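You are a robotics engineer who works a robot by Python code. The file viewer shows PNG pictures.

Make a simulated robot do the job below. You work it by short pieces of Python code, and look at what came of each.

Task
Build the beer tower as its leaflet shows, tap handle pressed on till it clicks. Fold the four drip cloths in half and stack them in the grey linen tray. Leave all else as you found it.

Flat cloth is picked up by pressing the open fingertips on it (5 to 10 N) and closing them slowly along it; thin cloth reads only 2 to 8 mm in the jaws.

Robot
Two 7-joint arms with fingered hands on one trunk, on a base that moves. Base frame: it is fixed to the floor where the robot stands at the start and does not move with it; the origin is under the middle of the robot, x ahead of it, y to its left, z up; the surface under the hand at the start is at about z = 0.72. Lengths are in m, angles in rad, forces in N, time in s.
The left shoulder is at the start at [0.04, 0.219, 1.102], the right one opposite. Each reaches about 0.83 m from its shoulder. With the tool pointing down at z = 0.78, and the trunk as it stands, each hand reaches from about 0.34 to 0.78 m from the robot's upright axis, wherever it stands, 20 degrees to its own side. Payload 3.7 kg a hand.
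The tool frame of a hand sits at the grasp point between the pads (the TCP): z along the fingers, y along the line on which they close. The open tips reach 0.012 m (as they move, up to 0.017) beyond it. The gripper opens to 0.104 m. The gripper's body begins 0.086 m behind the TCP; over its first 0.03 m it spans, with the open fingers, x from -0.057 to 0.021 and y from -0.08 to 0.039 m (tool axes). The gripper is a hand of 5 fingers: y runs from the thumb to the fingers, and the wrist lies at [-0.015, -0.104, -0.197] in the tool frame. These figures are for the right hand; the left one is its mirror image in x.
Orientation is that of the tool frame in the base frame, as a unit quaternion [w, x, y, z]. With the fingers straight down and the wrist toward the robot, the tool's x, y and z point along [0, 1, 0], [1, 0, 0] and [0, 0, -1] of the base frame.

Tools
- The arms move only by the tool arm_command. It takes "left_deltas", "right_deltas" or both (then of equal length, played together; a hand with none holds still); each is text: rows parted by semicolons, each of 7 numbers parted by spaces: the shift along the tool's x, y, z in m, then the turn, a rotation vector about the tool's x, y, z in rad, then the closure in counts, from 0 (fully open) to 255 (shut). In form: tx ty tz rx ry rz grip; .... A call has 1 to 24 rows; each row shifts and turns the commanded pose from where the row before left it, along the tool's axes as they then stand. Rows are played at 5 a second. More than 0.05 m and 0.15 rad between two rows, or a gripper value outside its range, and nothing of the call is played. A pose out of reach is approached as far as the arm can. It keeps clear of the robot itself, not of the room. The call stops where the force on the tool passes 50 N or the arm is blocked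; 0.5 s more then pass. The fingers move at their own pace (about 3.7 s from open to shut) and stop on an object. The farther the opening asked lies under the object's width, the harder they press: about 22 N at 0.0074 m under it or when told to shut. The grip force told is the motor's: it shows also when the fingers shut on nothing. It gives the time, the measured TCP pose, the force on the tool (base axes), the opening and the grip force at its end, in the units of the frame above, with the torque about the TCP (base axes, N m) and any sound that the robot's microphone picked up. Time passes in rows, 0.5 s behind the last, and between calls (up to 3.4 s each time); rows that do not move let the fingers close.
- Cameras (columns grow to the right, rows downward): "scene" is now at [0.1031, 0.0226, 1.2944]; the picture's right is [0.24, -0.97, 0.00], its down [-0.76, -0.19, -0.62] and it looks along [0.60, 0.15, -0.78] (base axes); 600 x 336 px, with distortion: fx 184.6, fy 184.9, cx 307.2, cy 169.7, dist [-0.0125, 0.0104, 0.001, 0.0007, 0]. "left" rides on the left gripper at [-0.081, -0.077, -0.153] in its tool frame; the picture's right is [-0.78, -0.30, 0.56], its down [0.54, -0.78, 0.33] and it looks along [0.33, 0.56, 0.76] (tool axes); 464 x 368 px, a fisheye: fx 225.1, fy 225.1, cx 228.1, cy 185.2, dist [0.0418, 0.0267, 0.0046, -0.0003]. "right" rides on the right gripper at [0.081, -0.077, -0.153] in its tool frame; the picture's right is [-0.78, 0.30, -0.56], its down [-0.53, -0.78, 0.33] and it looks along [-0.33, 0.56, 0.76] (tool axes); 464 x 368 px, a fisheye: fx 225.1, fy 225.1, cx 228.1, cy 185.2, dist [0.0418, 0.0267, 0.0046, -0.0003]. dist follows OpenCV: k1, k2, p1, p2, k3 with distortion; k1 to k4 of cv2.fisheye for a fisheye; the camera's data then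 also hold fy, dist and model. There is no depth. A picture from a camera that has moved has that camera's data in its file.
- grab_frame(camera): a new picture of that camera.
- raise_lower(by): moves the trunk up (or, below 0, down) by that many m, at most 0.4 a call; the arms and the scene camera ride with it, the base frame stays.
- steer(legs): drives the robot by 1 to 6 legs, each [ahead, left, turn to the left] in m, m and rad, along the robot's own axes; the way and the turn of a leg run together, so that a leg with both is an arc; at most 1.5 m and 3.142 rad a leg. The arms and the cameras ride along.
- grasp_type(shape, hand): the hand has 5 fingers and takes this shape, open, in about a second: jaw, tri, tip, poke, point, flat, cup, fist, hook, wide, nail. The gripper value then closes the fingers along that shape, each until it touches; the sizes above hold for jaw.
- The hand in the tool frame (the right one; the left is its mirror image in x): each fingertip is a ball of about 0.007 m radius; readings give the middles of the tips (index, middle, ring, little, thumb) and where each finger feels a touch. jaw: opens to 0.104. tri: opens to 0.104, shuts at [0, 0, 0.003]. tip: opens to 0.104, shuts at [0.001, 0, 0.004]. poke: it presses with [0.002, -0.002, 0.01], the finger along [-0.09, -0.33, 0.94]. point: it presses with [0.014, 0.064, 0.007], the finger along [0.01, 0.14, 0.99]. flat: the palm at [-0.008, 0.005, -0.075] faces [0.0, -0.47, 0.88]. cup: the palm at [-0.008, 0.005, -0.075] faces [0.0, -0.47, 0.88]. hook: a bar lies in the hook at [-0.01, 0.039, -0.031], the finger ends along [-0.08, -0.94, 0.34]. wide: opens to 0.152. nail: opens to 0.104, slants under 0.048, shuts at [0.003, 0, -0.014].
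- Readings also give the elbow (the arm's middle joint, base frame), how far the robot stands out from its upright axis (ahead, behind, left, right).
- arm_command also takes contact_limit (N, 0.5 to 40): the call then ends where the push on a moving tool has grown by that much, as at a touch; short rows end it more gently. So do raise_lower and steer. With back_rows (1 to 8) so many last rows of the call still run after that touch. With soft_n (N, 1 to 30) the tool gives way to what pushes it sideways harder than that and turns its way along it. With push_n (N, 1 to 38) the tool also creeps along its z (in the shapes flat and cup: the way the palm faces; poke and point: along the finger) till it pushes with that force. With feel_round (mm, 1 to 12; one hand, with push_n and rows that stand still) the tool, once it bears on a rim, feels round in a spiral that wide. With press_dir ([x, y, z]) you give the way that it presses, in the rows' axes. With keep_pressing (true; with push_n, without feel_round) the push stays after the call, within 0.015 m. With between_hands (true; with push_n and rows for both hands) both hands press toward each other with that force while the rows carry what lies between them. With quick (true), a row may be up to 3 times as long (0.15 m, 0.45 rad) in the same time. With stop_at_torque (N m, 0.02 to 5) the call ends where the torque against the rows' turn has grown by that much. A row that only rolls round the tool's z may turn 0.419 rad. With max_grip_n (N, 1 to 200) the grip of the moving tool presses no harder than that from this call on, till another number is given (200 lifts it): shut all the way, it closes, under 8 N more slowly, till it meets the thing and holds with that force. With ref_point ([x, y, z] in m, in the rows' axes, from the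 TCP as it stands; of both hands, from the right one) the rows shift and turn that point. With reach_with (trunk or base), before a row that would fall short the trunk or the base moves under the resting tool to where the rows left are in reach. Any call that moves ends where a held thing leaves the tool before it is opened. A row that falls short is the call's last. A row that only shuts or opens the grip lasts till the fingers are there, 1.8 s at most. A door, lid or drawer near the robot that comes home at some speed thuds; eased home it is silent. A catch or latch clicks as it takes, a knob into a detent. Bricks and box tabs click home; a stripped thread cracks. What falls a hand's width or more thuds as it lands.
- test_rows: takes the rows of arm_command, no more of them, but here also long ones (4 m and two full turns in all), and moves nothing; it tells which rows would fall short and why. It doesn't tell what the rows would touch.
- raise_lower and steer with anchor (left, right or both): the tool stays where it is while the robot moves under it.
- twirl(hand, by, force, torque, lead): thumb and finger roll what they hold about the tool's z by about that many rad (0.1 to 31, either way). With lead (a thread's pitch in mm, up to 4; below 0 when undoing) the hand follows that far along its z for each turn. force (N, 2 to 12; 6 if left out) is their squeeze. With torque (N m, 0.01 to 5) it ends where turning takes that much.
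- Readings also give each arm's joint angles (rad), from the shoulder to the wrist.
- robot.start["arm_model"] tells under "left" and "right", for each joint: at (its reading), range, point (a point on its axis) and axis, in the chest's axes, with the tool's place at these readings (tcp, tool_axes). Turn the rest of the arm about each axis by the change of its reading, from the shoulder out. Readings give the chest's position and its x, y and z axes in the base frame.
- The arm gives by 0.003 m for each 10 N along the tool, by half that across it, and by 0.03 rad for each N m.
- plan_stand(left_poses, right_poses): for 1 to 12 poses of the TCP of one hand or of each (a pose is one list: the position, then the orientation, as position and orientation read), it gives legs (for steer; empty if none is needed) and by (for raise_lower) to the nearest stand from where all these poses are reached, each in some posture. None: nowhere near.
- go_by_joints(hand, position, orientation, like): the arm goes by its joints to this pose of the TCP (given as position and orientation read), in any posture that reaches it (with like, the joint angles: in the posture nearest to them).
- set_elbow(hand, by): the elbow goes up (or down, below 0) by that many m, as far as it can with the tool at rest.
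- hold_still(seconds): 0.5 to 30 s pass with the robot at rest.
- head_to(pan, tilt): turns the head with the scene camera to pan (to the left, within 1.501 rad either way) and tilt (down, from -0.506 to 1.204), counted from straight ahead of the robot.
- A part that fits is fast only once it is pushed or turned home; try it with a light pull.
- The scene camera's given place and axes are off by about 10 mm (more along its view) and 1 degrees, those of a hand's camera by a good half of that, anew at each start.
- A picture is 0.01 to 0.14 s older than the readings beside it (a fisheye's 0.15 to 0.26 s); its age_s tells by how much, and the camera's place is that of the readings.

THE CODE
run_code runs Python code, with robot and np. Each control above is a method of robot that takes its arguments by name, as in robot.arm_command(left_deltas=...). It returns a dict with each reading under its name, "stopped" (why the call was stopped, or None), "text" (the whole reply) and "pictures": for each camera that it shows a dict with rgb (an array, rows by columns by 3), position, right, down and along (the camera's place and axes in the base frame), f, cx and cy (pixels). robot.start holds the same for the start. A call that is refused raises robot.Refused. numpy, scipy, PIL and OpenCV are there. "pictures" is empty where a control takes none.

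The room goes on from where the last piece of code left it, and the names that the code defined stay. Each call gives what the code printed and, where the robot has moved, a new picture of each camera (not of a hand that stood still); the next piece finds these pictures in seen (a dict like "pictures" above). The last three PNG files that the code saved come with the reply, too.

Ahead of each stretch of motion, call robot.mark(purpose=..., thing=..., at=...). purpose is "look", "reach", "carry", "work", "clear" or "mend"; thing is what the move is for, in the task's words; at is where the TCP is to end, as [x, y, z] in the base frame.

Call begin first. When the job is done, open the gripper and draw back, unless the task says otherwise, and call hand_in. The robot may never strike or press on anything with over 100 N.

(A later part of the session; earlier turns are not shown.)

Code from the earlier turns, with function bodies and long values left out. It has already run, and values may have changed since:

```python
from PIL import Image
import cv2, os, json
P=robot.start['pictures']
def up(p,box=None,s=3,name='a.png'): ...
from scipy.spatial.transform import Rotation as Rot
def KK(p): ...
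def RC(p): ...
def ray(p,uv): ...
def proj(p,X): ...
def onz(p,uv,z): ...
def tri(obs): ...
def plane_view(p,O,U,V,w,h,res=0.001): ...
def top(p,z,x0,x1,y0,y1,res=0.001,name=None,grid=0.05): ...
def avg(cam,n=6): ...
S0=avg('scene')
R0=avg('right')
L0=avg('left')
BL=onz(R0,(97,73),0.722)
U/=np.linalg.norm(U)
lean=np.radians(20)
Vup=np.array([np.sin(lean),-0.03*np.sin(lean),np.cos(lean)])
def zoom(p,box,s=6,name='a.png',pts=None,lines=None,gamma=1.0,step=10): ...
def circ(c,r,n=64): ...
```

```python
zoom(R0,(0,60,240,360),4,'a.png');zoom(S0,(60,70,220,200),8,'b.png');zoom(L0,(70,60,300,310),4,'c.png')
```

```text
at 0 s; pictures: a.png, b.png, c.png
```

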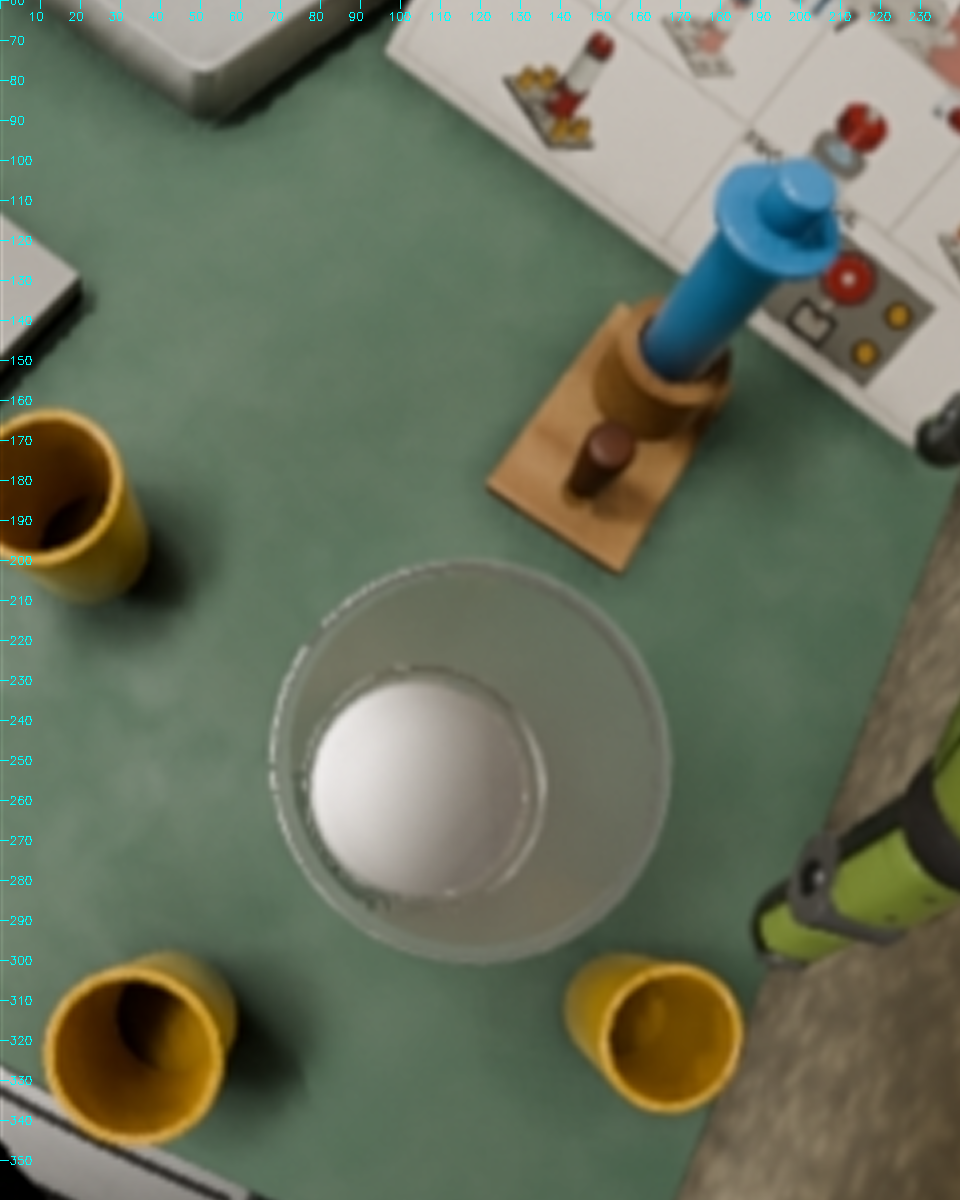

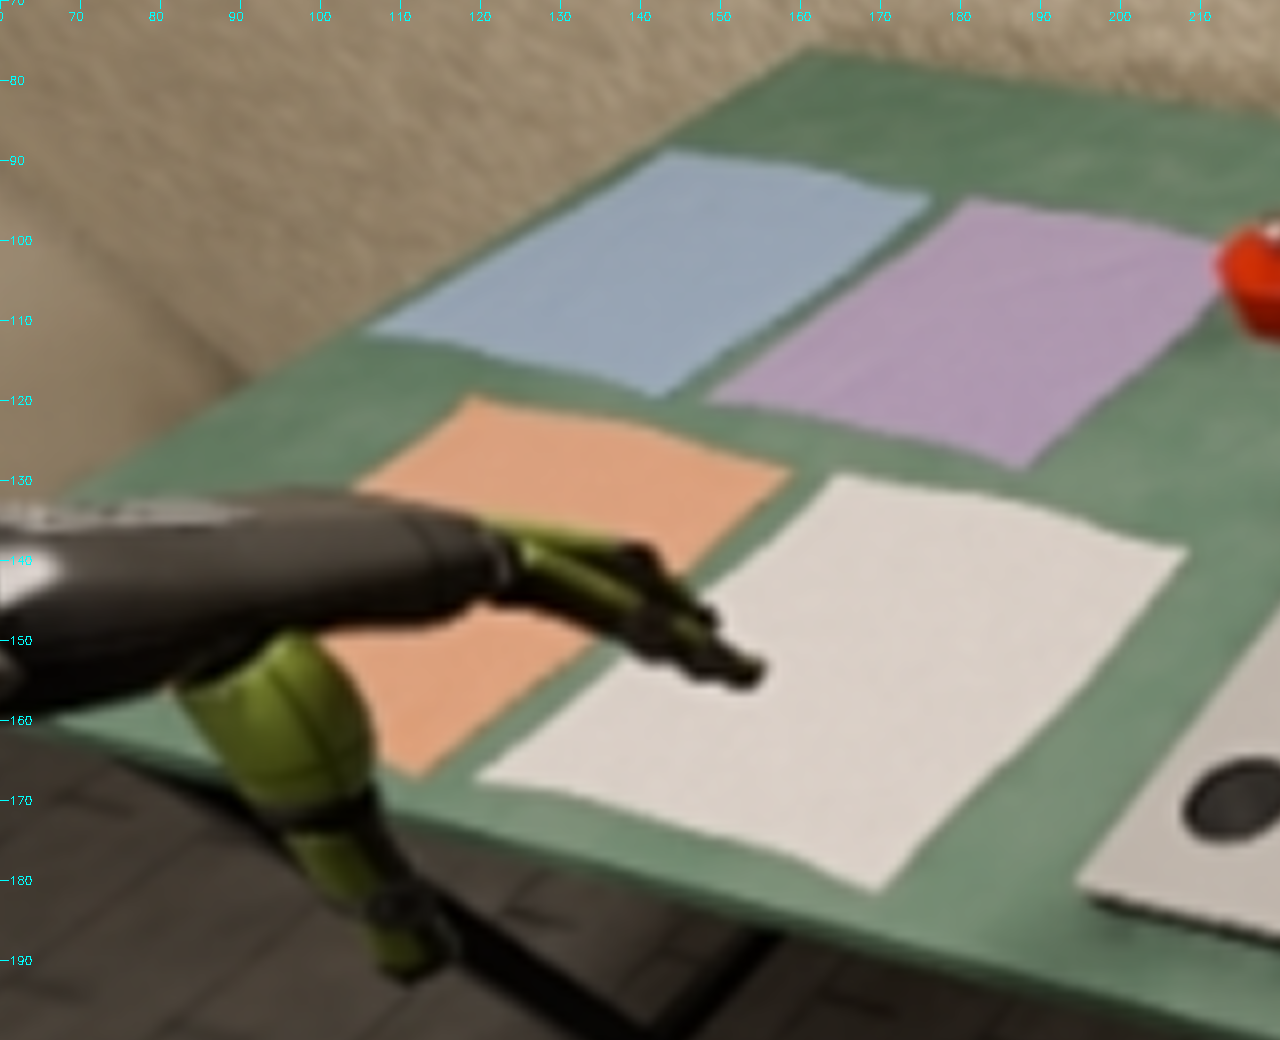

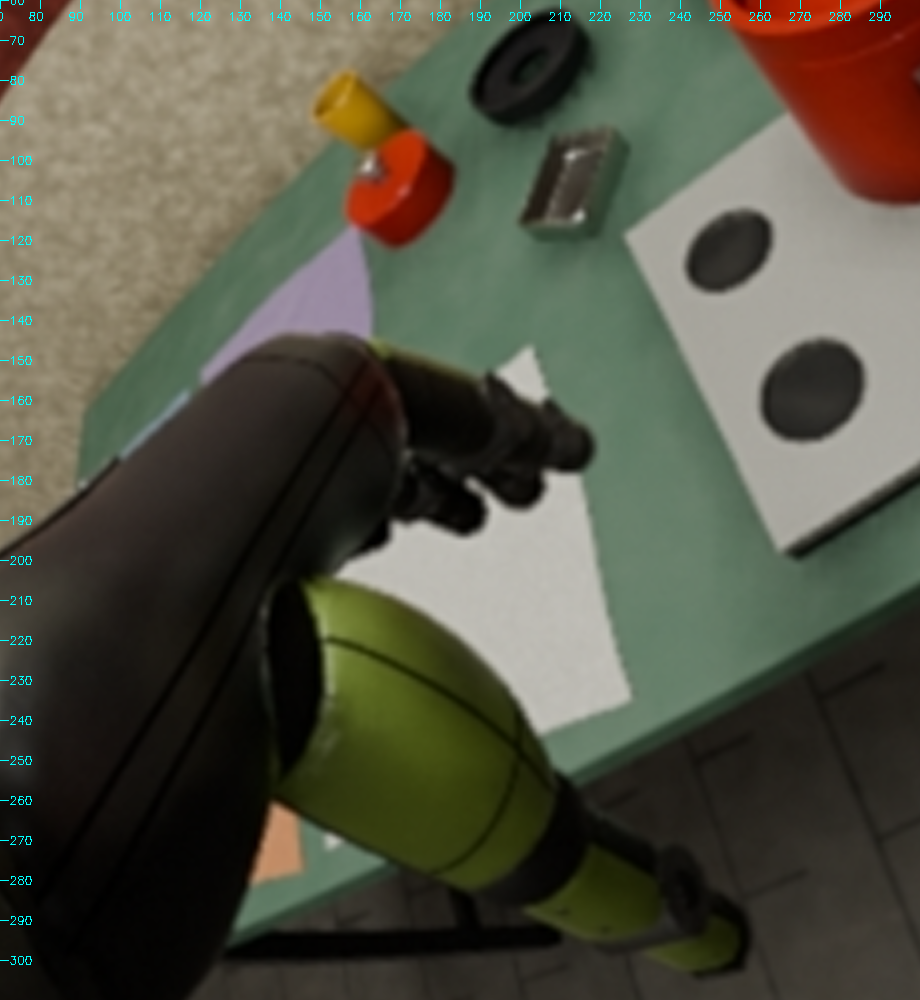

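```python
from scipy.optimize import least_squares
def corr(p,e,w=None):
    q=dict(p);R=RC(p);R2=R@Rot.from_rotvec(e[3:]).as_matrix()
    q['position']=p['position']+R@e[:3]
    if w is not None: q['position']=q['position']+w[:3]; R2=Rot.from_rotvec(w[3:]).as_matrix()@R2
    q['right'],q['down'],q['along']=R2.T;return q
VIEWS={'S0':('scene',S0),'L0':('left',L0),'R0':('right',R0)}
def zs(x,y,b,s): return (b[0]+x/s,b[1]+y/s)
bs,bl,br,bs2,bs3,bl2=(185,70),(140,0),(0,60),(300,90),(60,70),(70,60)
OBS=[]
def ob(n,v,uv): OBS.append((n,v,np.array(uv,float)))
for n,s,l in [('B_fl',(328,546),(430,596)),('B_fr',(940,657),(1028,168)),('B_nr',(801,1055),(1434,447)),('B_nl',(75,881),(627,991)),
 ('B_c_fl',(351,642),(561,612)),('B_c_nl',(240,799),(665,787)),('B_c_fr',(811,732),(1034,282)),('B_c_nr',(737,907),(1211,415)),
 ('F_fl',(411,803),(828,630)),('F_fr',(576,843),(1012,502)),('F_nr',(518,961),(1125,620)),('F_nl',(341,917),(925,756)),
 ('T_w_fr',(188,550),(315,733)),('T_leafBL',(1047,430),(808,63)),('cupA',(1064,747),(1298,40)),('lidk',(278,230),(113,510)),('cupD',(345,108),(70,420)),('trayFL',(810,169),(411,132)),('baseTop',(510,508),(695,230)),('pin',(436,708),(873,412))]:
    ob(n,'S0',zs(*s,bs,8));ob(n,'L0',zs(*l,bl,5))
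ob('T_w_nr','S0',zs(878,893,bs3,8));ob('T_w_nr','L0',zs(632,699,bl2,4))
ob('T_w_nl','S0',zs(474,778,bs3,8));ob('T_w_nl','L0',zs(326,849,bl2,4))
ob('T_o_nr','S0',zs(418,778,bs3,8));ob('T_o_nr','L0',zs(303,871,bl2,4))
ob('T_FL','S0',zs(805,45,bs3,8))
ob('B_fr','R0',zs(80,273,br,4));ob('T_leafBL','R0',zs(385,50,br,4));ob('cupA','R0',zs(37,487,br,4))
for n,s,r in [('cupB',(353,821),(135,1055)),('cupC',(756,742),(671,1037)),('tubeTop',(557,441),(471,762)),('coreTop',(546,120),(806,183)),('standNL',(381,473),(487,484)),('leafRed',(581,224),(848,279)),('leafY1',(640,231),(898,316)),('leafY2',(625,281),(865,354)),('leafTop',(290,146),(600,45))]:
    ob(n,'S0',zs(*s,bs2,7));ob(n,'R0',zs(*r,br,4))
def BA(views,obs,sigv=0.002,sigr=0.003,zt=(0.72,0.004),verbose=True,extra=None):
    cnt={}
    for n,v,uv in obs:
        if v in views: cnt[n]=cnt.get(n,0)+1
    names=[n for n in cnt if cnt[n]>1]
    obs=[o for o in obs if o[0] in names and o[1] in views]
    X0=np.array([tri([(views[v][1],uv) for m,v,uv in obs if m==n])[0] for n in names])
    cams=['scene','left','right'];vs=list(views)
    nv=len(vs)
    def un(x):
        E={c:x[6*i:6*i+6] for i,c in enumerate(cams)};W={v:x[18+6*i:24+6*i] for i,v in enumerate(vs)}
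        return E,W,x[18+6*nv:21+6*nv],x[21+6*nv:].reshape(-1,3)
    byv={v:([names.index(n) for n,vv,uv in obs if vv==v],np.array([uv for n,vv,uv in obs if vv==v])) for v in vs}
    def f(x):
        E,W,Z,X=un(x);r=[]
        for v in vs:
            if len(byv[v][0]):
                q=corr(views[v][1],E[views[v][0]],W[v]);r+=list(((proj(q,X[byv[v][0]])-byv[v][1])/0.4).ravel())
        for c in cams:
            k=1 if c=='scene' else 0.6
            r+=list(E[c]/(np.array([.006,.006,.01,.01,.01,.01])*k))
        for v in vs: r+=list(W[v]/np.array([sigv]*3+[sigr]*3))
        for i,n in enumerate(names):
            if n.startswith('T_'): r.append((X[i,2]-Z[0])/0.001)
            if n.startswith('B_'): r.append((X[i,2]-Z[1])/0.0005)
            if n.startswith('F_'): r.append((X[i,2]-Z[2])/0.0005)
        r.append((Z[0]-zt[0])/zt[1]);r.append((Z[1]-.73)/.05);r.append((Z[2]-.73)/.05)
        if extra: r+=extra(dict(zip(names,X)),Z)
        return np.array(r)
    x0=np.r_[np.zeros(18+6*nv),.72,.73,.73,X0.ravel()]
    s=least_squares(f,x0,loss='soft_l1',f_scale=2,x_scale=0.01)
    E,W,Z,X=un(s.x)
    C={v:corr(views[v][1],E[views[v][0]],W[v]) for v in vs}
    if verbose:
        print('Z',Z);[print(c,E[c]) for c in cams];[print(v,W[v]) for v in vs]
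        for i,n in enumerate(names): print(n,X[i],[(v,round(float(np.linalg.norm(proj(C[v],X[i])[0]-uv)),1)) for m,v,uv in obs if m==n])
    return E,C,dict(zip(names,X)),Z
E,C,X,Z=BA(VIEWS,OBS)
```

```text
Z [0.7212 0.7397 0.7442]
scene [ 0.0008  0.0005 -0.01   -0.0062 -0.002   0.0049]
left [ 0.0012  0.0008  0.0022 -0.0014  0.001   0.0041]
right [-0.0004 -0.0013  0.0022 -0.0034 -0.0014 -0.0043]
S0 [-0.0002 -0.0001  0.0002  0.0003  0.0006 -0.0002]
L0 [-0.0002 -0.0001 -0.0005  0.0004  0.0007 -0.0006]
R0 [ 0.0004  0.0002 -0.0001 -0.0005  0.0012  0.0004]
B_fl [0.6094 0.5247 0.7397] [('S0', 0.1), ('L0', 0.0)]
B_fr [0.6082 0.168  0.7397] [('S0', 0.3), ('L0', 0.1), ('R0', 0.1)]
B_nr [0.3705 0.1691 0.7395] [('S0', 0.5), ('L0', 0.2)]
B_nl [0.3722 0.5236 0.7397] [('S0', 0.6), ('L0', 0.3)]
B_c_fl [0.5455 0.4745 0.7397] [('S0', 0.2), ('L0', 0.2)]
B_c_nl [0.4364 0.4749 0.7397] [('S0', 0.1), ('L0', 0.1)]
B_c_fr [0.5434 0.2185 0.7397] [('S0', 0.2), ('L0', 0.1)]
B_c_nr [0.4347 0.219  0.7397] [('S0', 0.1), ('L0', 0.1)]
F_fl [0.4504 0.3896 0.7442] [('S0', 0.2), ('L0', 0.1)]
F_fr [0.4499 0.3032 0.7443] [('S0', 0.5), ('L0', 0.3)]
F_nr [0.3823 0.3038 0.7441] [('S0', 0.4), ('L0', 0.2)]
F_nl [0.3827 0.3897 0.7442] [('S0', 0.3), ('L0', 0.1)]
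T_w_fr [0.6032 0.6178 0.7213] [('S0', 0.1), ('L0', 0.1)]
T_leafBL [0.8293 0.1595 0.7215] [('S0', 0.4), ('L0', 0.2), ('R0', 0.3)]
cupA [0.5155 0.0865 0.7979] [('S0', 0.2), ('L0', 0.2), ('R0', 0.1)]
lidk [0.8432 0.6783 0.7743] [('S0', 0.1), ('L0', 0.0)]
cupD [0.9627 0.6877 0.7945] [('S0', 0.2), ('L0', 0.1)]
trayFL [1.0167 0.3708 0.7622] [('S0', 0.0), ('L0', 0.0)]
baseTop [0.5362 0.3454 0.8635] [('S0', 0.4), ('L0', 0.2)]
pin [0.4428 0.3443 0.8335] [('S0', 0.1), ('L0', 0.1)]
T_w_nr [0.3555 0.6302 0.7211] [('S0', 0.2), ('L0', 0.1)]
T_w_nl [0.3673 0.8785 0.7212] [('S0', 0.1), ('L0', 0.1)]
T_o_nr [0.361  0.906  0.7212] [('S0', 0.1), ('L0', 0.1)]
cupB [ 0.3728 -0.0444  0.7939] [('S0', 0.3), ('R0', 0.1)]
cupC [ 0.4551 -0.215   0.7937] [('S0', 0.2), ('R0', 0.1)]
tubeTop [ 0.5039 -0.093   0.9092] [('S0', 0.4), ('R0', 0.1)]
coreTop [ 0.7404 -0.0886  0.9074] [('S0', 0.3), ('R0', 0.1)]
standNL [ 0.6428 -0.0471  0.724 ] [('S0', 0.3), ('R0', 0.2)]
leafRed [ 0.8441 -0.1472  0.7747] [('S0', 0.0), ('R0', 0.0)]
leafY1 [ 0.8414 -0.1831  0.7778] [('S0', 0.0), ('R0', 0.0)]
leafY2 [ 0.8309 -0.1842  0.7456] [('S0', 0.0), ('R0', 0.0)]
leafTop [0.8671 0.0468 0.7868] [('S0', 0.1), ('R0', 0.1)]
at 0 s; pictures: none, as the robot has not moved
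```

```python
s0,l0,r0=C['S0'],C['L0'],C['R0']
def fitcirc(obs,x0,fixz=None):
    # obs: list of (cam, pts px) on a level circle
    def f(x):
        z=x[2] if fixz is None else fixz;r=[]
        for p,pts in obs:
            L=proj(p,circ([x[0],x[1],z],x[3],720))
            for q in np.array(pts,float):
                dd=np.linalg.norm(L-q,axis=1);i=dd.argmin();a=L[(i-1)%719];b=L[(i+1)%719];t=(b-a)/np.linalg.norm(b-a)
                r.append(t[0]*(q-a)[1]-t[1]*(q-a)[0])
        return np.array(r)
    s=least_squares(f,x0,x_scale=0.01,diff_step=1e-4);x=s.x
    if fixz is not None:x[2]=fixz
    return x,round(float(np.sqrt(np.mean(s.fun**2))),2)
def Zs(pts,b,s): return [zs(x,y,b,s) for x,y in pts]
print('base outer',fitcirc([(s0,Zs([(376,520),(420,455),(530,416),(610,432),(645,485),(610,552),(490,596),(410,578)],bs,8)),(l0,Zs([(537,285),(570,215),(660,145),(760,117),(835,140),(850,175),(810,250),(720,315),(620,343),(555,325)],bl,5))],[.536,.345,.863,.058]))
print('base inner',fitcirc([(s0,Zs([(395,520),(435,465),(530,432),(600,445),(626,487),(598,542),(495,580),(420,563)],bs,8)),(l0,Zs([(558,277),(590,215),(670,155),(750,132),(812,150),(826,180),(790,240),(710,300),(625,323),(573,308)],bl,5))],[.536,.345,.863,.05]))
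print('tube top',fitcirc([(s0,Zs([(432,420),(460,365),(530,346),(620,365),(682,450),(650,515),(580,536),(490,510)],bs2,7)),(r0,Zs([(270,770),(325,622),(475,558),(615,615),(672,765),(615,905),(475,963),(325,905)],br,4))],[.504,-.093,.91,.05]))
print('cupB',fitcirc([(s0,Zs([(282,815),(345,758),(425,828),(360,884)],bs2,7)),(r0,Zs([(45,1055),(135,963),(225,1055),(135,1146)],br,4))],[.373,-.044,.794,.028]))
print('cupC',fitcirc([(s0,Zs([(687,730),(742,685),(826,757),(770,800)],bs2,7)),(r0,Zs([(600,1037),(670,962),(742,1037),(670,1112)],br,4))],[.455,-.215,.794,.028]))
print('flange',fitcirc([(s0,Zs([(485,155),(540,186),(588,165),(500,135)],bs2,7)),(r0,Zs([(715,205),(740,260),(785,275),(838,235),(760,164)],br,4))],[.74,-.089,.88,.028]))
print('collar',fitcirc([(s0,Zs([(425,295),(460,255),(525,240),(575,253),(591,280)],bs,8)),(l0,Zs([(237,410),(270,350),(335,311),(372,325)],bl,5))],[.85,.53,.745,.055]))
print('lid',fitcirc([(s0,Zs([(216,265),(245,230),(320,215),(363,238),(345,270),(270,293)],bs,8)),(l0,Zs([(80,555),(100,575),(150,550),(183,495),(168,464)],bl,5))],[.843,.678,.76,.045]))
print('drip',onz(l0,Zs([(298,579),(337,465),(418,457),(380,580)],bl,5),0.74),onz(s0,Zs([(303,441),(414,393),(330,490)],bs,8),0.74))
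print('tray',onz(s0,Zs([(643,425),(810,167),(1066,203),(951,482)],bs,8),0.762))
for n,pts in dict(white=[(878,893),(1190,549),(836,473),(474,778)],orange=[(418,778),(794,469),(469,395)],purple=[(1025,471),(966,198),(702,400)],blue=[(658,399),(934,195),(668,148),(358,331)]).items(): print(n,onz(s0,Zs(pts,bs3,8),0.722).round(3).tolist())
print(onz(s0,Zs([(805,45)],bs3,8),.721),onz(s0,Zs([(848,1138)],bs2,7),.721))
print('handle top',onz(r0,zs(611,442,br,4),.78),onz(r0,zs(583,487,br,4),.725))
zoom(r0,(120,90,220,210),9,'a.png');zoom(l0,(140,50,240,130),12,'b.png');zoom(l0,(280,55,350,125),14,'c.png')
```

```text
base outer (array([0.5405, 0.3459, 0.8656, 0.0592]), 0.26)
base inner (array([0.5402, 0.3457, 0.8656, 0.0501]), 0.47)
tube top (array([ 0.5065, -0.0941,  0.9094,  0.0512]), 0.67)
cupB (array([ 0.3732, -0.0445,  0.7948,  0.0297]), 0.29)
cupC (array([ 0.4554, -0.2154,  0.7943,  0.0293]), 0.2)
flange (array([ 0.7321, -0.0885,  0.8904,  0.027 ]), 0.44)
collar (array([0.857 , 0.5289, 0.7486, 0.0545]), 0.31)
lid (array([0.8424, 0.6751, 0.7598, 0.0465]), 0.46)
drip [[0.6917 0.5872 0.74  ]
 [0.7559 0.5383 0.74  ]
 [0.709  0.4949 0.74  ]
 [0.644  0.5444 0.74  ]] [[0.6887 0.5855 0.74  ]
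 [0.7466 0.5423 0.74  ]
 [0.6521 0.5471 0.74  ]]
tray [[0.7248 0.3777 0.762 ]
 [1.0195 0.3717 0.762 ]
 [1.0155 0.1882 0.762 ]
 [0.718  0.1914 0.762 ]]
white [[0.355, 0.628, 0.722], [0.604, 0.617, 0.722], [0.614, 0.866, 0.722], [0.367, 0.877, 0.722]]
orange [[0.36, 0.904, 0.722], [0.611, 0.894, 0.722], [0.624, 1.148, 0.722]]
purple [[0.642, 0.755, 0.722], [0.903, 0.992, 0.722], [0.655, 1.0, 0.722]]
blue [[0.649, 1.028, 0.722], [0.901, 1.018, 0.722], [0.911, 1.262, 0.722], [0.662, 1.276, 0.722]]
[1.0806 1.2826 0.721 ] [ 0.3155 -0.2705  0.721 ]
handle top [ 0.6695 -0.0863  0.78  ] [ 0.6687 -0.0879  0.725 ]
at 0 s; pictures: a.png, b.png, c.png
```

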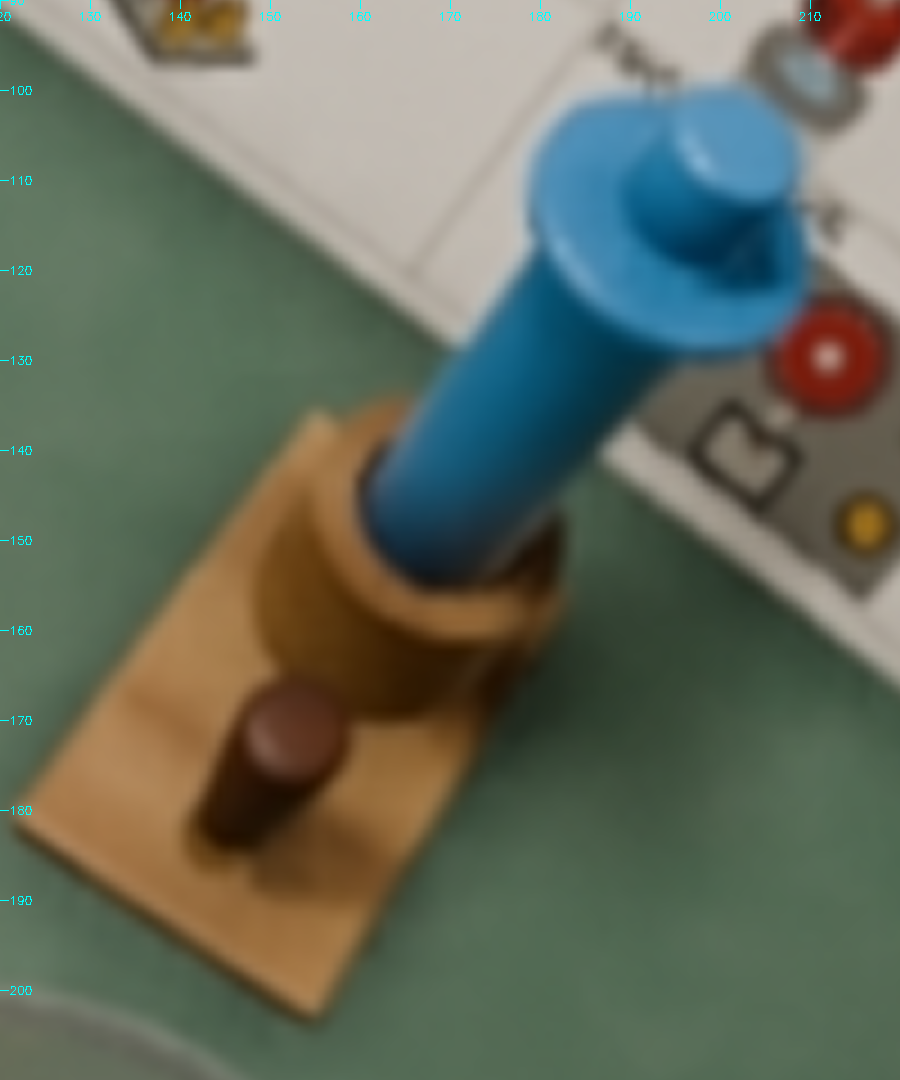

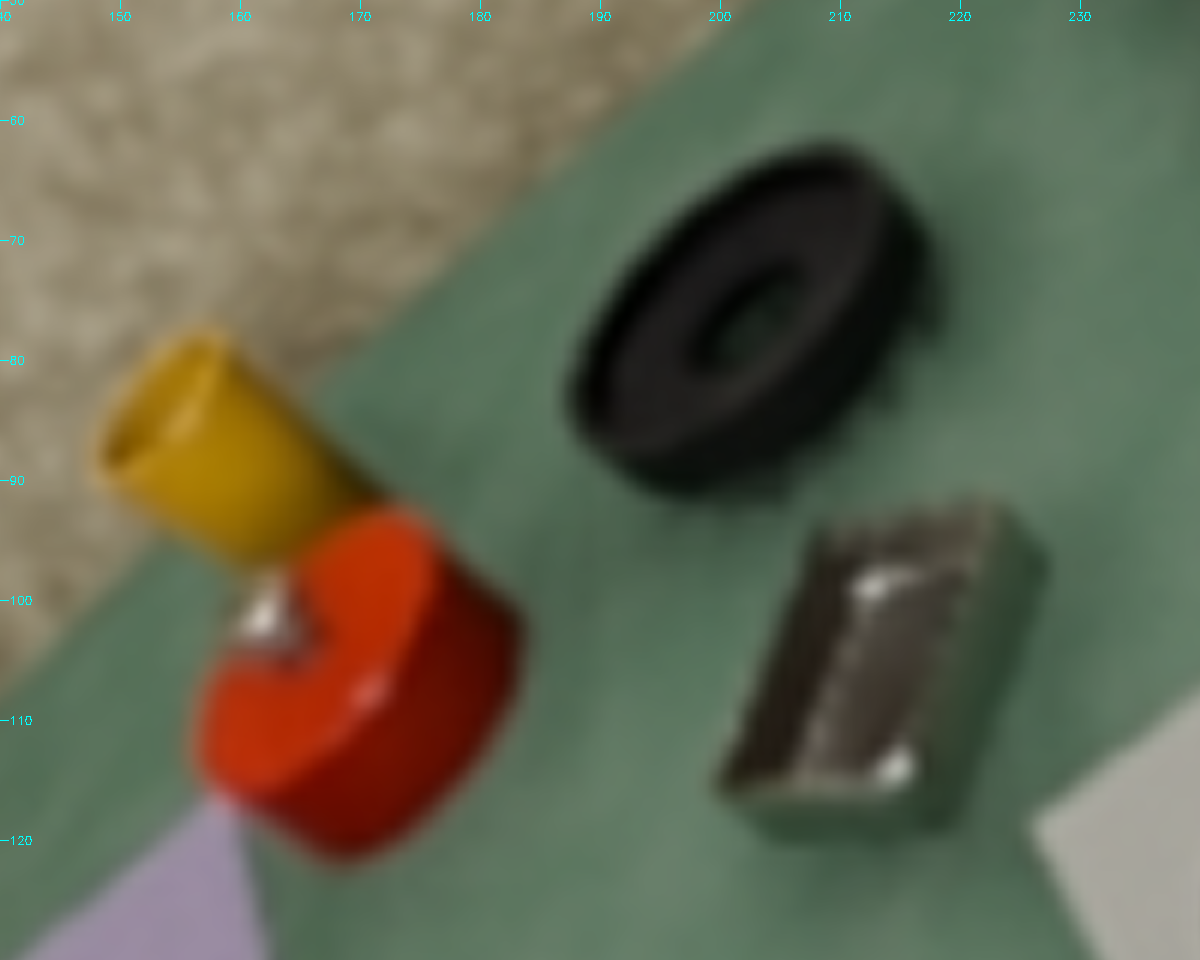

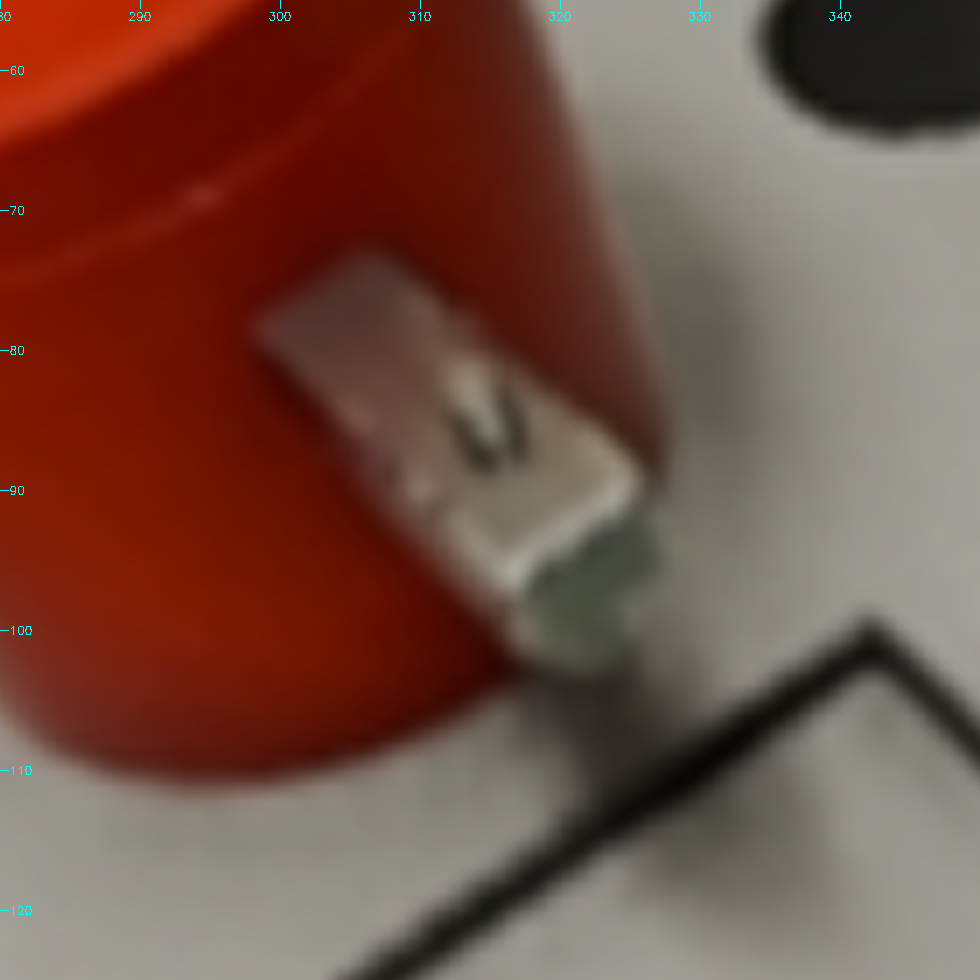

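```python
AM=robot.start['arm_model']
ST=dict(robot.start)
def q2R(q): return Rot.from_quat([q[1],q[2],q[3],q[0]]).as_matrix()
def R2q(R):
    q=Rot.from_matrix(R).as_quat();return [float(q[3]),float(q[0]),float(q[1]),float(q[2])]
R_DOWN=np.array([[0,1,0],[1,0,0],[0,0,-1.]]).T
def Rz(a): return Rot.from_euler('z',a,degrees=True).as_matrix()
def Ry(a): return Rot.from_euler('y',a,degrees=True).as_matrix()
def Rx(a): return Rot.from_euler('x',a,degrees=True).as_matrix()
def ori(yaw=0,pitch=0,roll=0):
    # pitch>0: fingers swing forward (away from the wrist side); yaw about the vertical; roll about the heading
    return Rz(yaw)@Rx(roll)@Ry(-pitch)@R_DOWN
def rod(a,t):
    K=np.array([[0,-a[2],a[1]],[a[2],0,-a[0]],[-a[1],a[0],0]]);return np.eye(3)+np.sin(t)*K+(1-np.cos(t))*K@K
def fk(h,q):
    m=AM[h];R=np.eye(3);t=np.zeros(3);pts=[];ax=[]
    for i in range(7):
        a=np.array(m['axis'][i]);a=a/np.linalg.norm(a);p=np.array(m['point'][i])
        pts.append(R@p+t);ax.append(R@a)
        Ri=rod(a,q[i]-m['at'][i]);t=R@(p-Ri@p)+t;R=R@Ri
    return R@np.array(m['tcp'])+t,R@np.array(m['tool_axes']).T,np.array(pts),np.array(ax)
def ik(h,p,R,q0,iters=80):
    lo,hi=np.array(AM[h]['range']).T;q=np.array(q0,float);mid=(lo+hi)/2
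    for it in range(iters):
        P,RR,pts,ax=fk(h,q);e=np.r_[p-P,0.3*Rot.from_matrix(R@RR.T).as_rotvec()]
        if np.linalg.norm(e)<3e-4 and it>15: break
        J=np.r_[np.cross(ax,P-pts).T,0.3*ax.T]
        Ji=J.T@np.linalg.inv(J@J.T+4e-4*np.eye(6))
        u=(q-mid)/((hi-lo)/2);g=-0.15*u**7
        dq=Ji@e+(np.eye(7)-np.linalg.pinv(J)@J)@g
        q=np.clip(q+dq*min(1,0.3/max(np.abs(dq).max(),1e-9)),lo+.02,hi-.02)
    return q,np.linalg.norm(e)
def reach(h,p,R,stand=(0,0,0),cz=1.101,q0=None):
    Rb=Rz(np.degrees(stand[2]));pc=Rb.T@(np.array(p)-[stand[0],stand[1],cz])
    q,e=ik(h,pc,Rb.T@R,AM[h]['at'] if q0 is None else q0)
    el=Rb@fk(h,q)[2][3]+[stand[0],stand[1],cz]
    return q.round(2),round(e,4),el.round(3)
print(reach('right',ST['right_position'],q2R(ST['right_orientation'])))
for p in [(0.963,0.688,0.78),(0.857,0.529,0.74),(1.05,0.4,0.75),(1.15,0.4,0.75),(0.70,0.541,0.735)]:
    try:
        r=robot.plan_stand(left_poses=[list(p)+R2q(ori())]);print(p,r['text'] if isinstance(r,dict) else r)
    except Exception as e: print(e)
print(onz(s0,[(315,275),(275,287),(352,310)],0.25),onz(l0,[(426,240)],0.25),tri([(s0,(290,277)),(l0,(430,215))]))
```

```text
(array([ 1.14,  0.44, -0.64,  1.76,  0.66, -1.89,  0.69]), np.float64(0.0001), array([ 0.312, -0.344,  0.994]))
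(0.963, 0.688, 0.78) legs: [[0.375, 0.375, 0.0]]
by: 0.0
(0.857, 0.529, 0.74) legs: [[0.3, 0.15, 0.0]]
by: 0.0
(1.05, 0.4, 0.75) legs: [[0.375, 0.225, 0.0], [0.0, 0.0, -0.262]]
by: 0.0
(1.15, 0.4, 0.75) legs: None
by: None
(0.7, 0.541, 0.735) legs: [[0.15, 0.15, 0.0]]
by: 0.0
[[ 0.2536  0.0228  0.25  ]
 [ 0.157   0.2     0.25  ]
 [ 0.1579 -0.1702  0.25  ]] [0.1651 0.2127 0.25  ] (array([0.223 , 0.1448, 0.2193]), [0.0046, 0.0046])
at 0 s; pictures: scene
```

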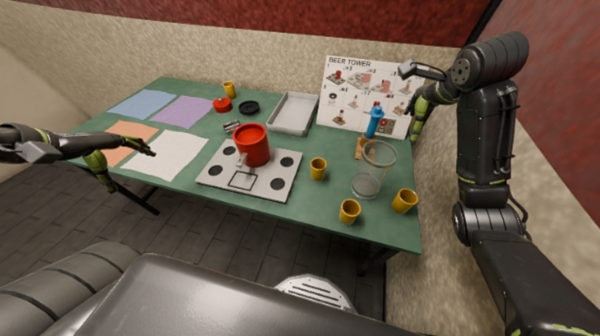

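```python
zoom(l0,(300,120,464,368),4,'a.png',gamma=0.6);zoom(s0,(0,140,600,336),2.5,'b.png',gamma=0.55,step=20)
for p in [(1.0,0.4,0.75),(1.08,0.4,0.75),(1.11,0.4,0.75),(1.15,-0.8,0.75),(0.3,1.5,0.8),(0.6,1.3,0.75),(0.9,1.25,0.73),(0.9,0.4,0.45),(0.9,0.5,0.6),(-1.2,0.3,0.8),(1.15,0.4,0.95)]:
    try:
        r=robot.plan_stand(left_poses=[list(p)+R2q(ori())]);print(p,r['text'].replace('\n',' '))
    except Exception as e: print(e)
```

```text
(1.0, 0.4, 0.75) legs: [[0.375, 0.075, 0.0], [0.0, 0.0, -0.262]] by: 0.0
(1.08, 0.4, 0.75) legs: [[0.375, 0.225, 0.0], [0.0, 0.0, -0.262]] by: 0.0
(1.11, 0.4, 0.75) legs: [[0.375, 0.225, 0.0], [0.0, 0.0, -0.262]] by: 0.0
(1.15, -0.8, 0.75) legs: [[0.675, -0.75, 0.0]] by: 0.0
(0.3, 1.5, 0.8) legs: [[0.075, 0.825, 0.0]] by: 0.0
(0.6, 1.3, 0.75) legs: [[0.3, 0.675, 0.0]] by: 0.0
(0.9, 1.25, 0.73) legs: [[0.375, 0.825, 0.0]] by: 0.0
(0.9, 0.4, 0.45) legs: [[0.3, 0.15, 0.0], [0.0, 0.0, -0.262]] by: -0.1
(0.9, 0.5, 0.6) legs: [[0.375, 0.225, 0.0]] by: 0.0
(-1.2, 0.3, 0.8) legs: [[-0.9, 0.0, 0.0]] by: 0.0
(1.15, 0.4, 0.95) legs: [[0.375, 0.225, 0.0], [0.0, 0.0, -0.524]] by: 0.1
at 0 s; pictures: scene, a.png, b.png
```

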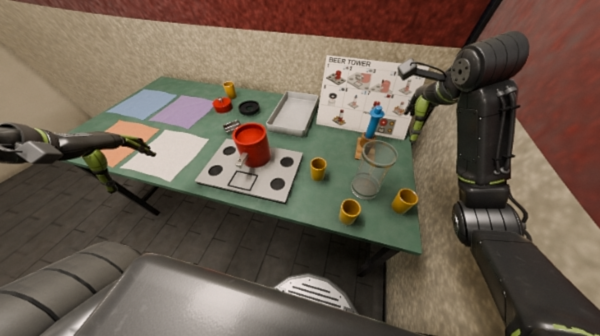

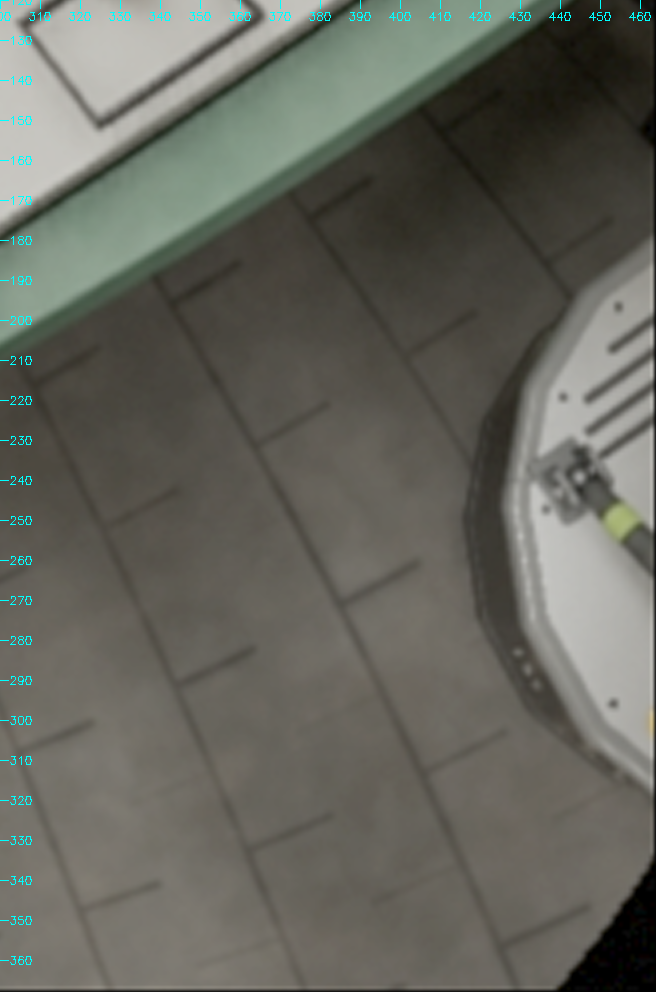

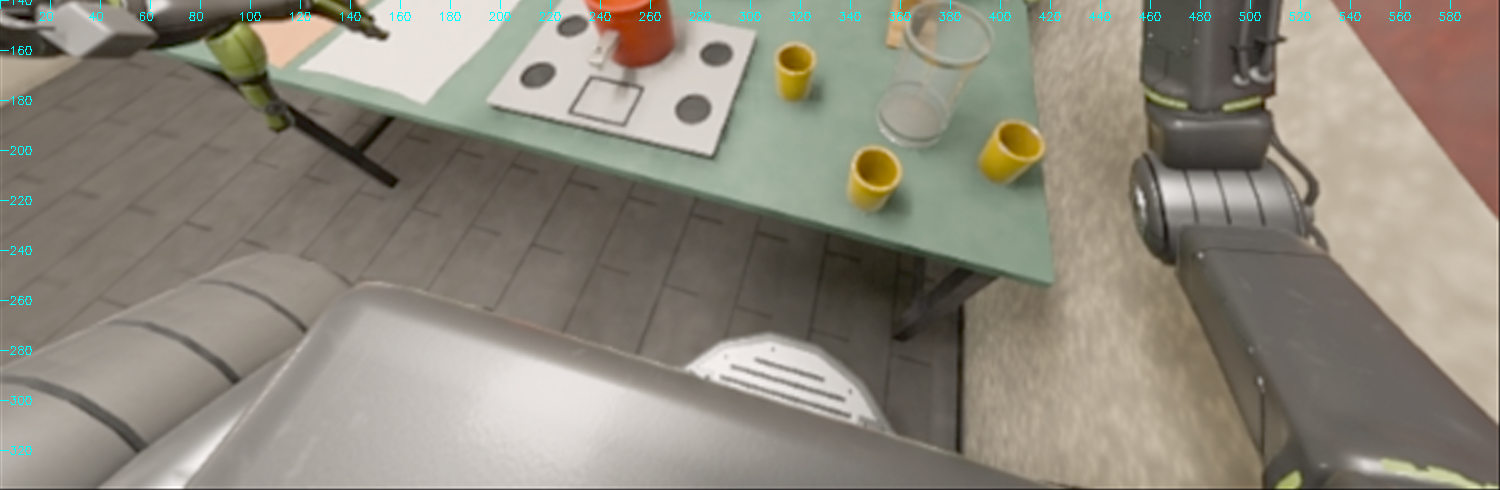

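```python
from scipy.spatial.transform import Slerp, RotationSpline
from scipy.interpolate import CubicSpline, PchipInterpolator
GR={'left':0,'right':0};LOG=[]
def upd(r,quiet=False):
    for k,v in r.items():
        if k not in('pictures','text'): ST[k]=v
    LOG.append(r)
    if r.get('stopped') and not quiet: print('STOPPED:',r['stopped'])
    return r
def pose(h): return np.array(ST[h+'_position'],float),q2R(ST[h+'_orientation'])
def show(h,r=None):
    print(h,'p',np.array(ST[h+'_position']),'F',ST[h+'_force'],'T',ST[h+'_torque'],'open',ST[h+'_opening'],'gf',ST[h+'_gripper_force'],'elbow',ST[h+'_elbow'],'q',ST[h+'_joint angles'],'t',ST['time_s'])
    if r is not None:
        for l in r['text'].split('\n'):
            k=l.split(':')[0]
            if k not in robot.start and not k.startswith('at '): print('   ',l)
def sample(p0,R0,wps,v=0.042,w=0.13,n=None,ease=True):
    Ps=[np.array(p0)]+[np.array(a[0],float) for a in wps];Rs=[R0]
    for a in wps: Rs.append(Rs[-1] if a[1] is None else a[1])
    d=[max(np.linalg.norm(Ps[i+1]-Ps[i])/v,np.linalg.norm(Rot.from_matrix(Rs[i].T@Rs[i+1]).as_rotvec())/w,1e-3) for i in range(len(wps))]
    t=np.r_[0,np.cumsum(d)]
    fp=PchipInterpolator(t,np.array(Ps)) if len(wps)>1 else (lambda s:Ps[0]+np.outer(np.array(s)/t[-1],Ps[1]-Ps[0]))
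    fr=Slerp(t,Rot.from_matrix(np.array(Rs)))
    N=n or max(1,int(np.ceil(t[-1]+(1.5 if ease and t[-1]>1.5 else 0))))
    while True:
        sp=np.ones(N)
        if ease and N>=4: sp[0]=0.5;sp[1]=0.85;sp[-1]=0.4;sp[-2]=0.75
        s=np.minimum(np.cumsum(sp)/sp.sum()*t[-1],t[-1])
        PP=np.vstack([p0,fp(s)]);RR=np.concatenate([[R0],fr(s).as_matrix()])
        if n or (np.linalg.norm(np.diff(PP,axis=0),axis=1).max()<0.049 and max(np.linalg.norm(Rot.from_matrix(RR[i].T@RR[i+1]).as_rotvec()) for i in range(N))<0.147): return PP,RR
        N+=1
def torows(PP,RR,g0,g1=None):
    N=len(PP)-1;g1=g0 if g1 is None else g1
    gs=g1 if isinstance(g1,(list,np.ndarray)) else [g1]*N
    return ['%.5f %.5f %.5f %.5f %.5f %.5f %d'%(*(RR[i].T@(PP[i+1]-PP[i])),*Rot.from_matrix(RR[i].T@RR[i+1]).as_rotvec(),round(gs[i])) for i in range(N)]
def plan(h,wps,grip=None,**k):
    PP,RR=sample(*pose(h),wps,**k);return torows(PP,RR,GR[h],grip)
def test(h,wps,**k):
    rows=plan(h,wps,**k)
    if len(rows)>24: rows=plan(h,wps,n=24)
    r=robot.test_rows(**{h+'_deltas':';'.join(rows)});print(len(rows),r['text']);return r
def play(rl=None,rr=None,**kw):
    N=len(rl or rr);k=int(np.ceil(N/24));sz=int(np.ceil(N/k))
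    for i in range(0,N,sz):
        a={}
        if rl: a['left_deltas']=';'.join(rl[i:i+sz]);GR['left']=int(rl[i:i+sz][-1].split()[-1])
        if rr: a['right_deltas']=';'.join(rr[i:i+sz]);GR['right']=int(rr[i:i+sz][-1].split()[-1])
        r=upd(robot.arm_command(**a,**kw))
        if r.get('stopped'): break
    return r
def go(h,wps,grip=None,v=0.042,w=0.13,n=None,ease=True,tail=0,**kw):
    rows=plan(h,wps,grip,v=v,w=w,n=n,ease=ease)
    rows+=['0 0 0 0 0 0 '+rows[-1].split()[-1]]*tail
    r=play(**{'rl' if h=='left' else 'rr':rows},**kw);show(h,r);return r
def still(h,grip=None,n=1,**kw):
    g=GR[h] if grip is None else grip
    r=play(**{'rl' if h=='left' else 'rr':['0 0 0 0 0 0 %d'%g]*n},**kw);show(h,r);return r
def mark(p,t,at): robot.mark(purpose=p,thing=t,at=[round(float(a),3) for a in at])
def tilt(yaw,t,pitch=0):  # lean about the closing axis; t>0 swings the fingers toward the tool's +x
    return ori(yaw,pitch)@Ry(t)
print(tilt(-90,25))
for cz in (1.10,1.2):
  for st in [(0.05,0.22,0),(0.08,0.25,0)]:
    print(cz,st)
    for n,h,p,R in [('drip pick','left',(.70,.541,.735),tilt(-37,25)),('drip put','left',(.416,.347,.752),tilt(-90,25)),('handle','right',(.669,-.087,.77),ori(-60)),('handle put','right',(.443,.345,.87),ori(45)),('tube','right',(.506,-.094,.88),ori(0)),('tube put','right',(.54,.346,1.06),ori(40))]:
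        print('  ',n,*reach(h,p,R,st,cz))
r=test('right',[((.60,-0.1,.95),ori(-60))]);print(r.keys())
```

```text
[[ 0.9063  0.      0.4226]
 [ 0.     -1.      0.    ]
 [ 0.4226  0.     -0.9063]]
1.1 (0.05, 0.22, 0)
   drip pick [-1.13  2.55  0.45  1.29  0.34 -0.13  1.37] 0.1738 [0.339 0.608 1.199]
   drip put [ 0.16  0.78 -0.52  2.23  0.96 -1.1  -0.91] 0.0 [0.143 0.653 0.874]
   handle [ 0.8   0.23 -0.37  1.17 -0.18 -1.65  1.17] 0.0 [ 0.325 -0.065  0.898]
   handle put [ 0.88 -0.01 -1.02  1.88  0.54 -1.66  0.54] 0.0 [0.34  0.019 0.905]
   tube [ 0.41  0.82 -0.12  2.13  0.75 -1.66  0.47] 0.0 [ 0.195 -0.23   0.907]
   tube put [ 1.47 -0.09 -0.88  1.41  0.92 -1.69  0.51] 0.0001 [0.404 0.043 1.08 ]
1.1 (0.08, 0.25, 0)
   drip pick [-1.13  2.55  0.44  1.45  0.26 -0.26  1.46] 0.1428 [0.369 0.638 1.199]
   drip put [ 0.09  0.69 -0.55  2.32  0.8  -1.17 -0.84] 0.0 [0.159 0.661 0.852]
   handle [ 0.7   0.31 -0.32  1.34 -0.15 -1.7   1.13] 0.0 [ 0.33  -0.061  0.88 ]
   handle put [ 0.83  0.07 -1.02  2.06  0.55 -1.73  0.59] 0.0 [0.362 0.024 0.895]
   tube [ 0.24  0.89  0.07  2.19  0.83 -1.63  0.43] 0.0 [ 0.185 -0.218  0.911]
   tube put [ 1.46  0.02 -0.9   1.61  1.   -1.75  0.62] 0.0001 [0.436 0.038 1.077]
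1.2 (0.05, 0.22, 0)
   drip pick [ 0.73  0.48 -0.7   0.86  0.79 -0.59 -0.66] 0.0 [0.292 0.572 0.997]
   drip put [-0.02  0.62 -0.49  1.98  0.9  -0.95 -1.2 ] 0.0 [0.103 0.615 0.938]
   handle [ 0.74  0.18 -0.39  0.92 -0.23 -1.38  1.29] 0.0 [ 0.315 -0.051  0.982]
   handle put [ 0.61  0.02 -1.03  1.79  0.33 -1.46  0.4 ] 0.0 [0.281 0.012 0.947]
   tube [ 0.16  0.69 -0.09  2.05  0.55 -1.43  0.36] 0.0 [ 0.149 -0.201  0.961]
   tube put [ 1.19 -0.07 -0.9   1.53  0.71 -1.63  0.48] 0.0 [0.387 0.038 1.095]
1.2 (0.08, 0.25, 0)
   drip pick [ 0.62  0.52 -0.7   1.1   0.6  -0.66 -0.42] 0.0 [0.295 0.614 0.981]
   drip put [-0.1   0.54 -0.5   2.06  0.75 -0.98 -1.15] 0.0 [0.109 0.624 0.924]
   handle [ 0.62  0.27 -0.34  1.12 -0.2  -1.43  1.24] 0.0 [ 0.314 -0.048  0.961]
   handle put [ 0.53  0.1  -1.02  1.96  0.3  -1.52  0.4 ] 0.0 [0.289 0.016 0.932]
   tube [ 0.01  0.73  0.07  2.11  0.62 -1.4   0.3 ] 0.0 [ 0.141 -0.184  0.965]
   tube put [ 1.15  0.02 -0.9   1.73  0.75 -1.71  0.55] 0.0001 [0.414 0.038 1.083]
10 every row is in reach
right fingertips at the last pose, as now bent (base frame): [[0.634, -0.148, 0.948], [0.619, -0.157, 0.947], [0.605, -0.166, 0.951], [0.591, -0.172, 0.97], [0.57, -0.05, 0.949]]
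dict_keys(['stopped', 'text', 'every row is in reach', 'right fingertips at the last pose, as now bent (base frame)', 'pictures'])
at 0 s; pictures: scene
```

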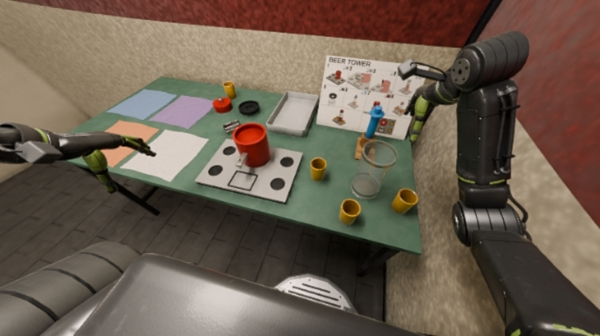

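```python
mark('reach','drip tray',(0.333,0.75,1.044))
r=upd(robot.raise_lower(by=0.10));print(r['time_s'])
r=upd(robot.steer(legs=[[0.07,0.24,0]]));print(r['text'])
```

```text
1.8
time_s: 4.3
left_position: [0.3329, 0.7518, 1.0444]
left_orientation: [-0.001, 0.706, 0.708, -0.004]
left_force: [-0.3, -0.2, 0.1]
left_torque: [0.02, -0.04, 0.02]
left_opening: 0.1035
left_gripper_force: 0.1
left_shape: jaw
left_fingertips: [[-0.0055, 0.0583, 0.0027], [0.0104, 0.0595, 0.004], [0.0281, 0.0605, 0.0002], [0.0428, 0.0572, -0.019], [0.0003, -0.0592, 0.0014]]
left_joint angles: [-0.67, 0.92, 1.326, 2.135, 1.422, -1.625, -0.07]
left_elbow: [0.0031, 0.724, 1.06]
right_position: [0.6217, 0.0852, 1.093]
right_orientation: [-0.002, 0.707, 0.708, -0.001]
right_force: [0.3, -0.1, 0.1]
right_torque: [0.02, 0.03, 0.02]
right_opening: 0.1037
right_gripper_force: 0.0
right_shape: jaw
right_fingertips: [[0.006, 0.0574, 0.003], [-0.0109, 0.0586, 0.0035], [-0.028, 0.0584, 0.0004], [-0.0426, 0.0568, -0.019], [0.0, -0.0577, 0.0019]]
right_joint angles: [1.023, 0.248, -0.384, 1.765, 0.401, -2.012, 0.468]
right_elbow: [0.3839, -0.048, 1.057]
trunk travel left (down, up): [-0.439, 0.033]
robot x, y, heading: [0.0696, 0.2388, 0.004]
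stands out: [0.63, 0.32, 0.58, 0.36]
chest position: [0.0714, 0.2431, 1.2013]
chest axes: [[1.0, 0.0018, -0.0013], [-0.0018, 1.0, -0.002], [0.0012, 0.002, 1.0]]
head pan, tilt: [0.246, 0.901]
at 4 s; pictures: scene, right, left
```

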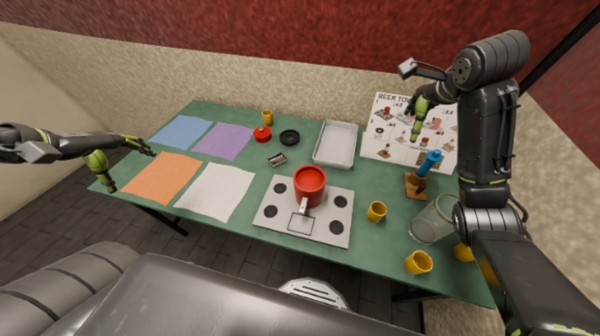

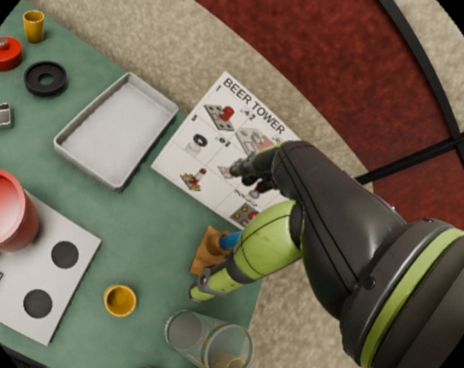

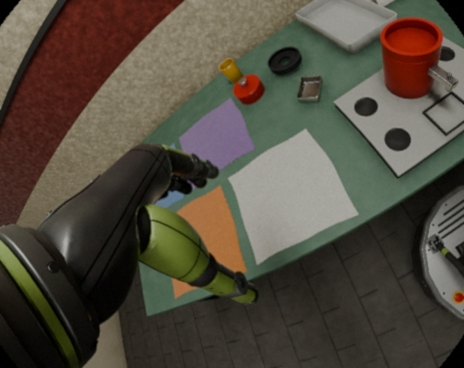

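```python
def snap(name,cam,n=4):
    p=avg(cam,n);VIEWS[name]=(cam,p);C[name]=corr(p,E[cam]);return C[name]
s1=snap('S1','scene');l1=snap('L1','left');r1=snap('R1','right')
XP=np.array(list(X.values()))
zoom(s1,(230,100,400,260),7,'a.png',pts=proj(s1,XP));zoom(r1,(0,0,260,368),4,'b.png',pts=proj(r1,XP));zoom(l1,(210,0,464,230),5,'c.png',pts=proj(l1,XP))
```

```text
at 4 s; pictures: a.png, b.png, c.png
```

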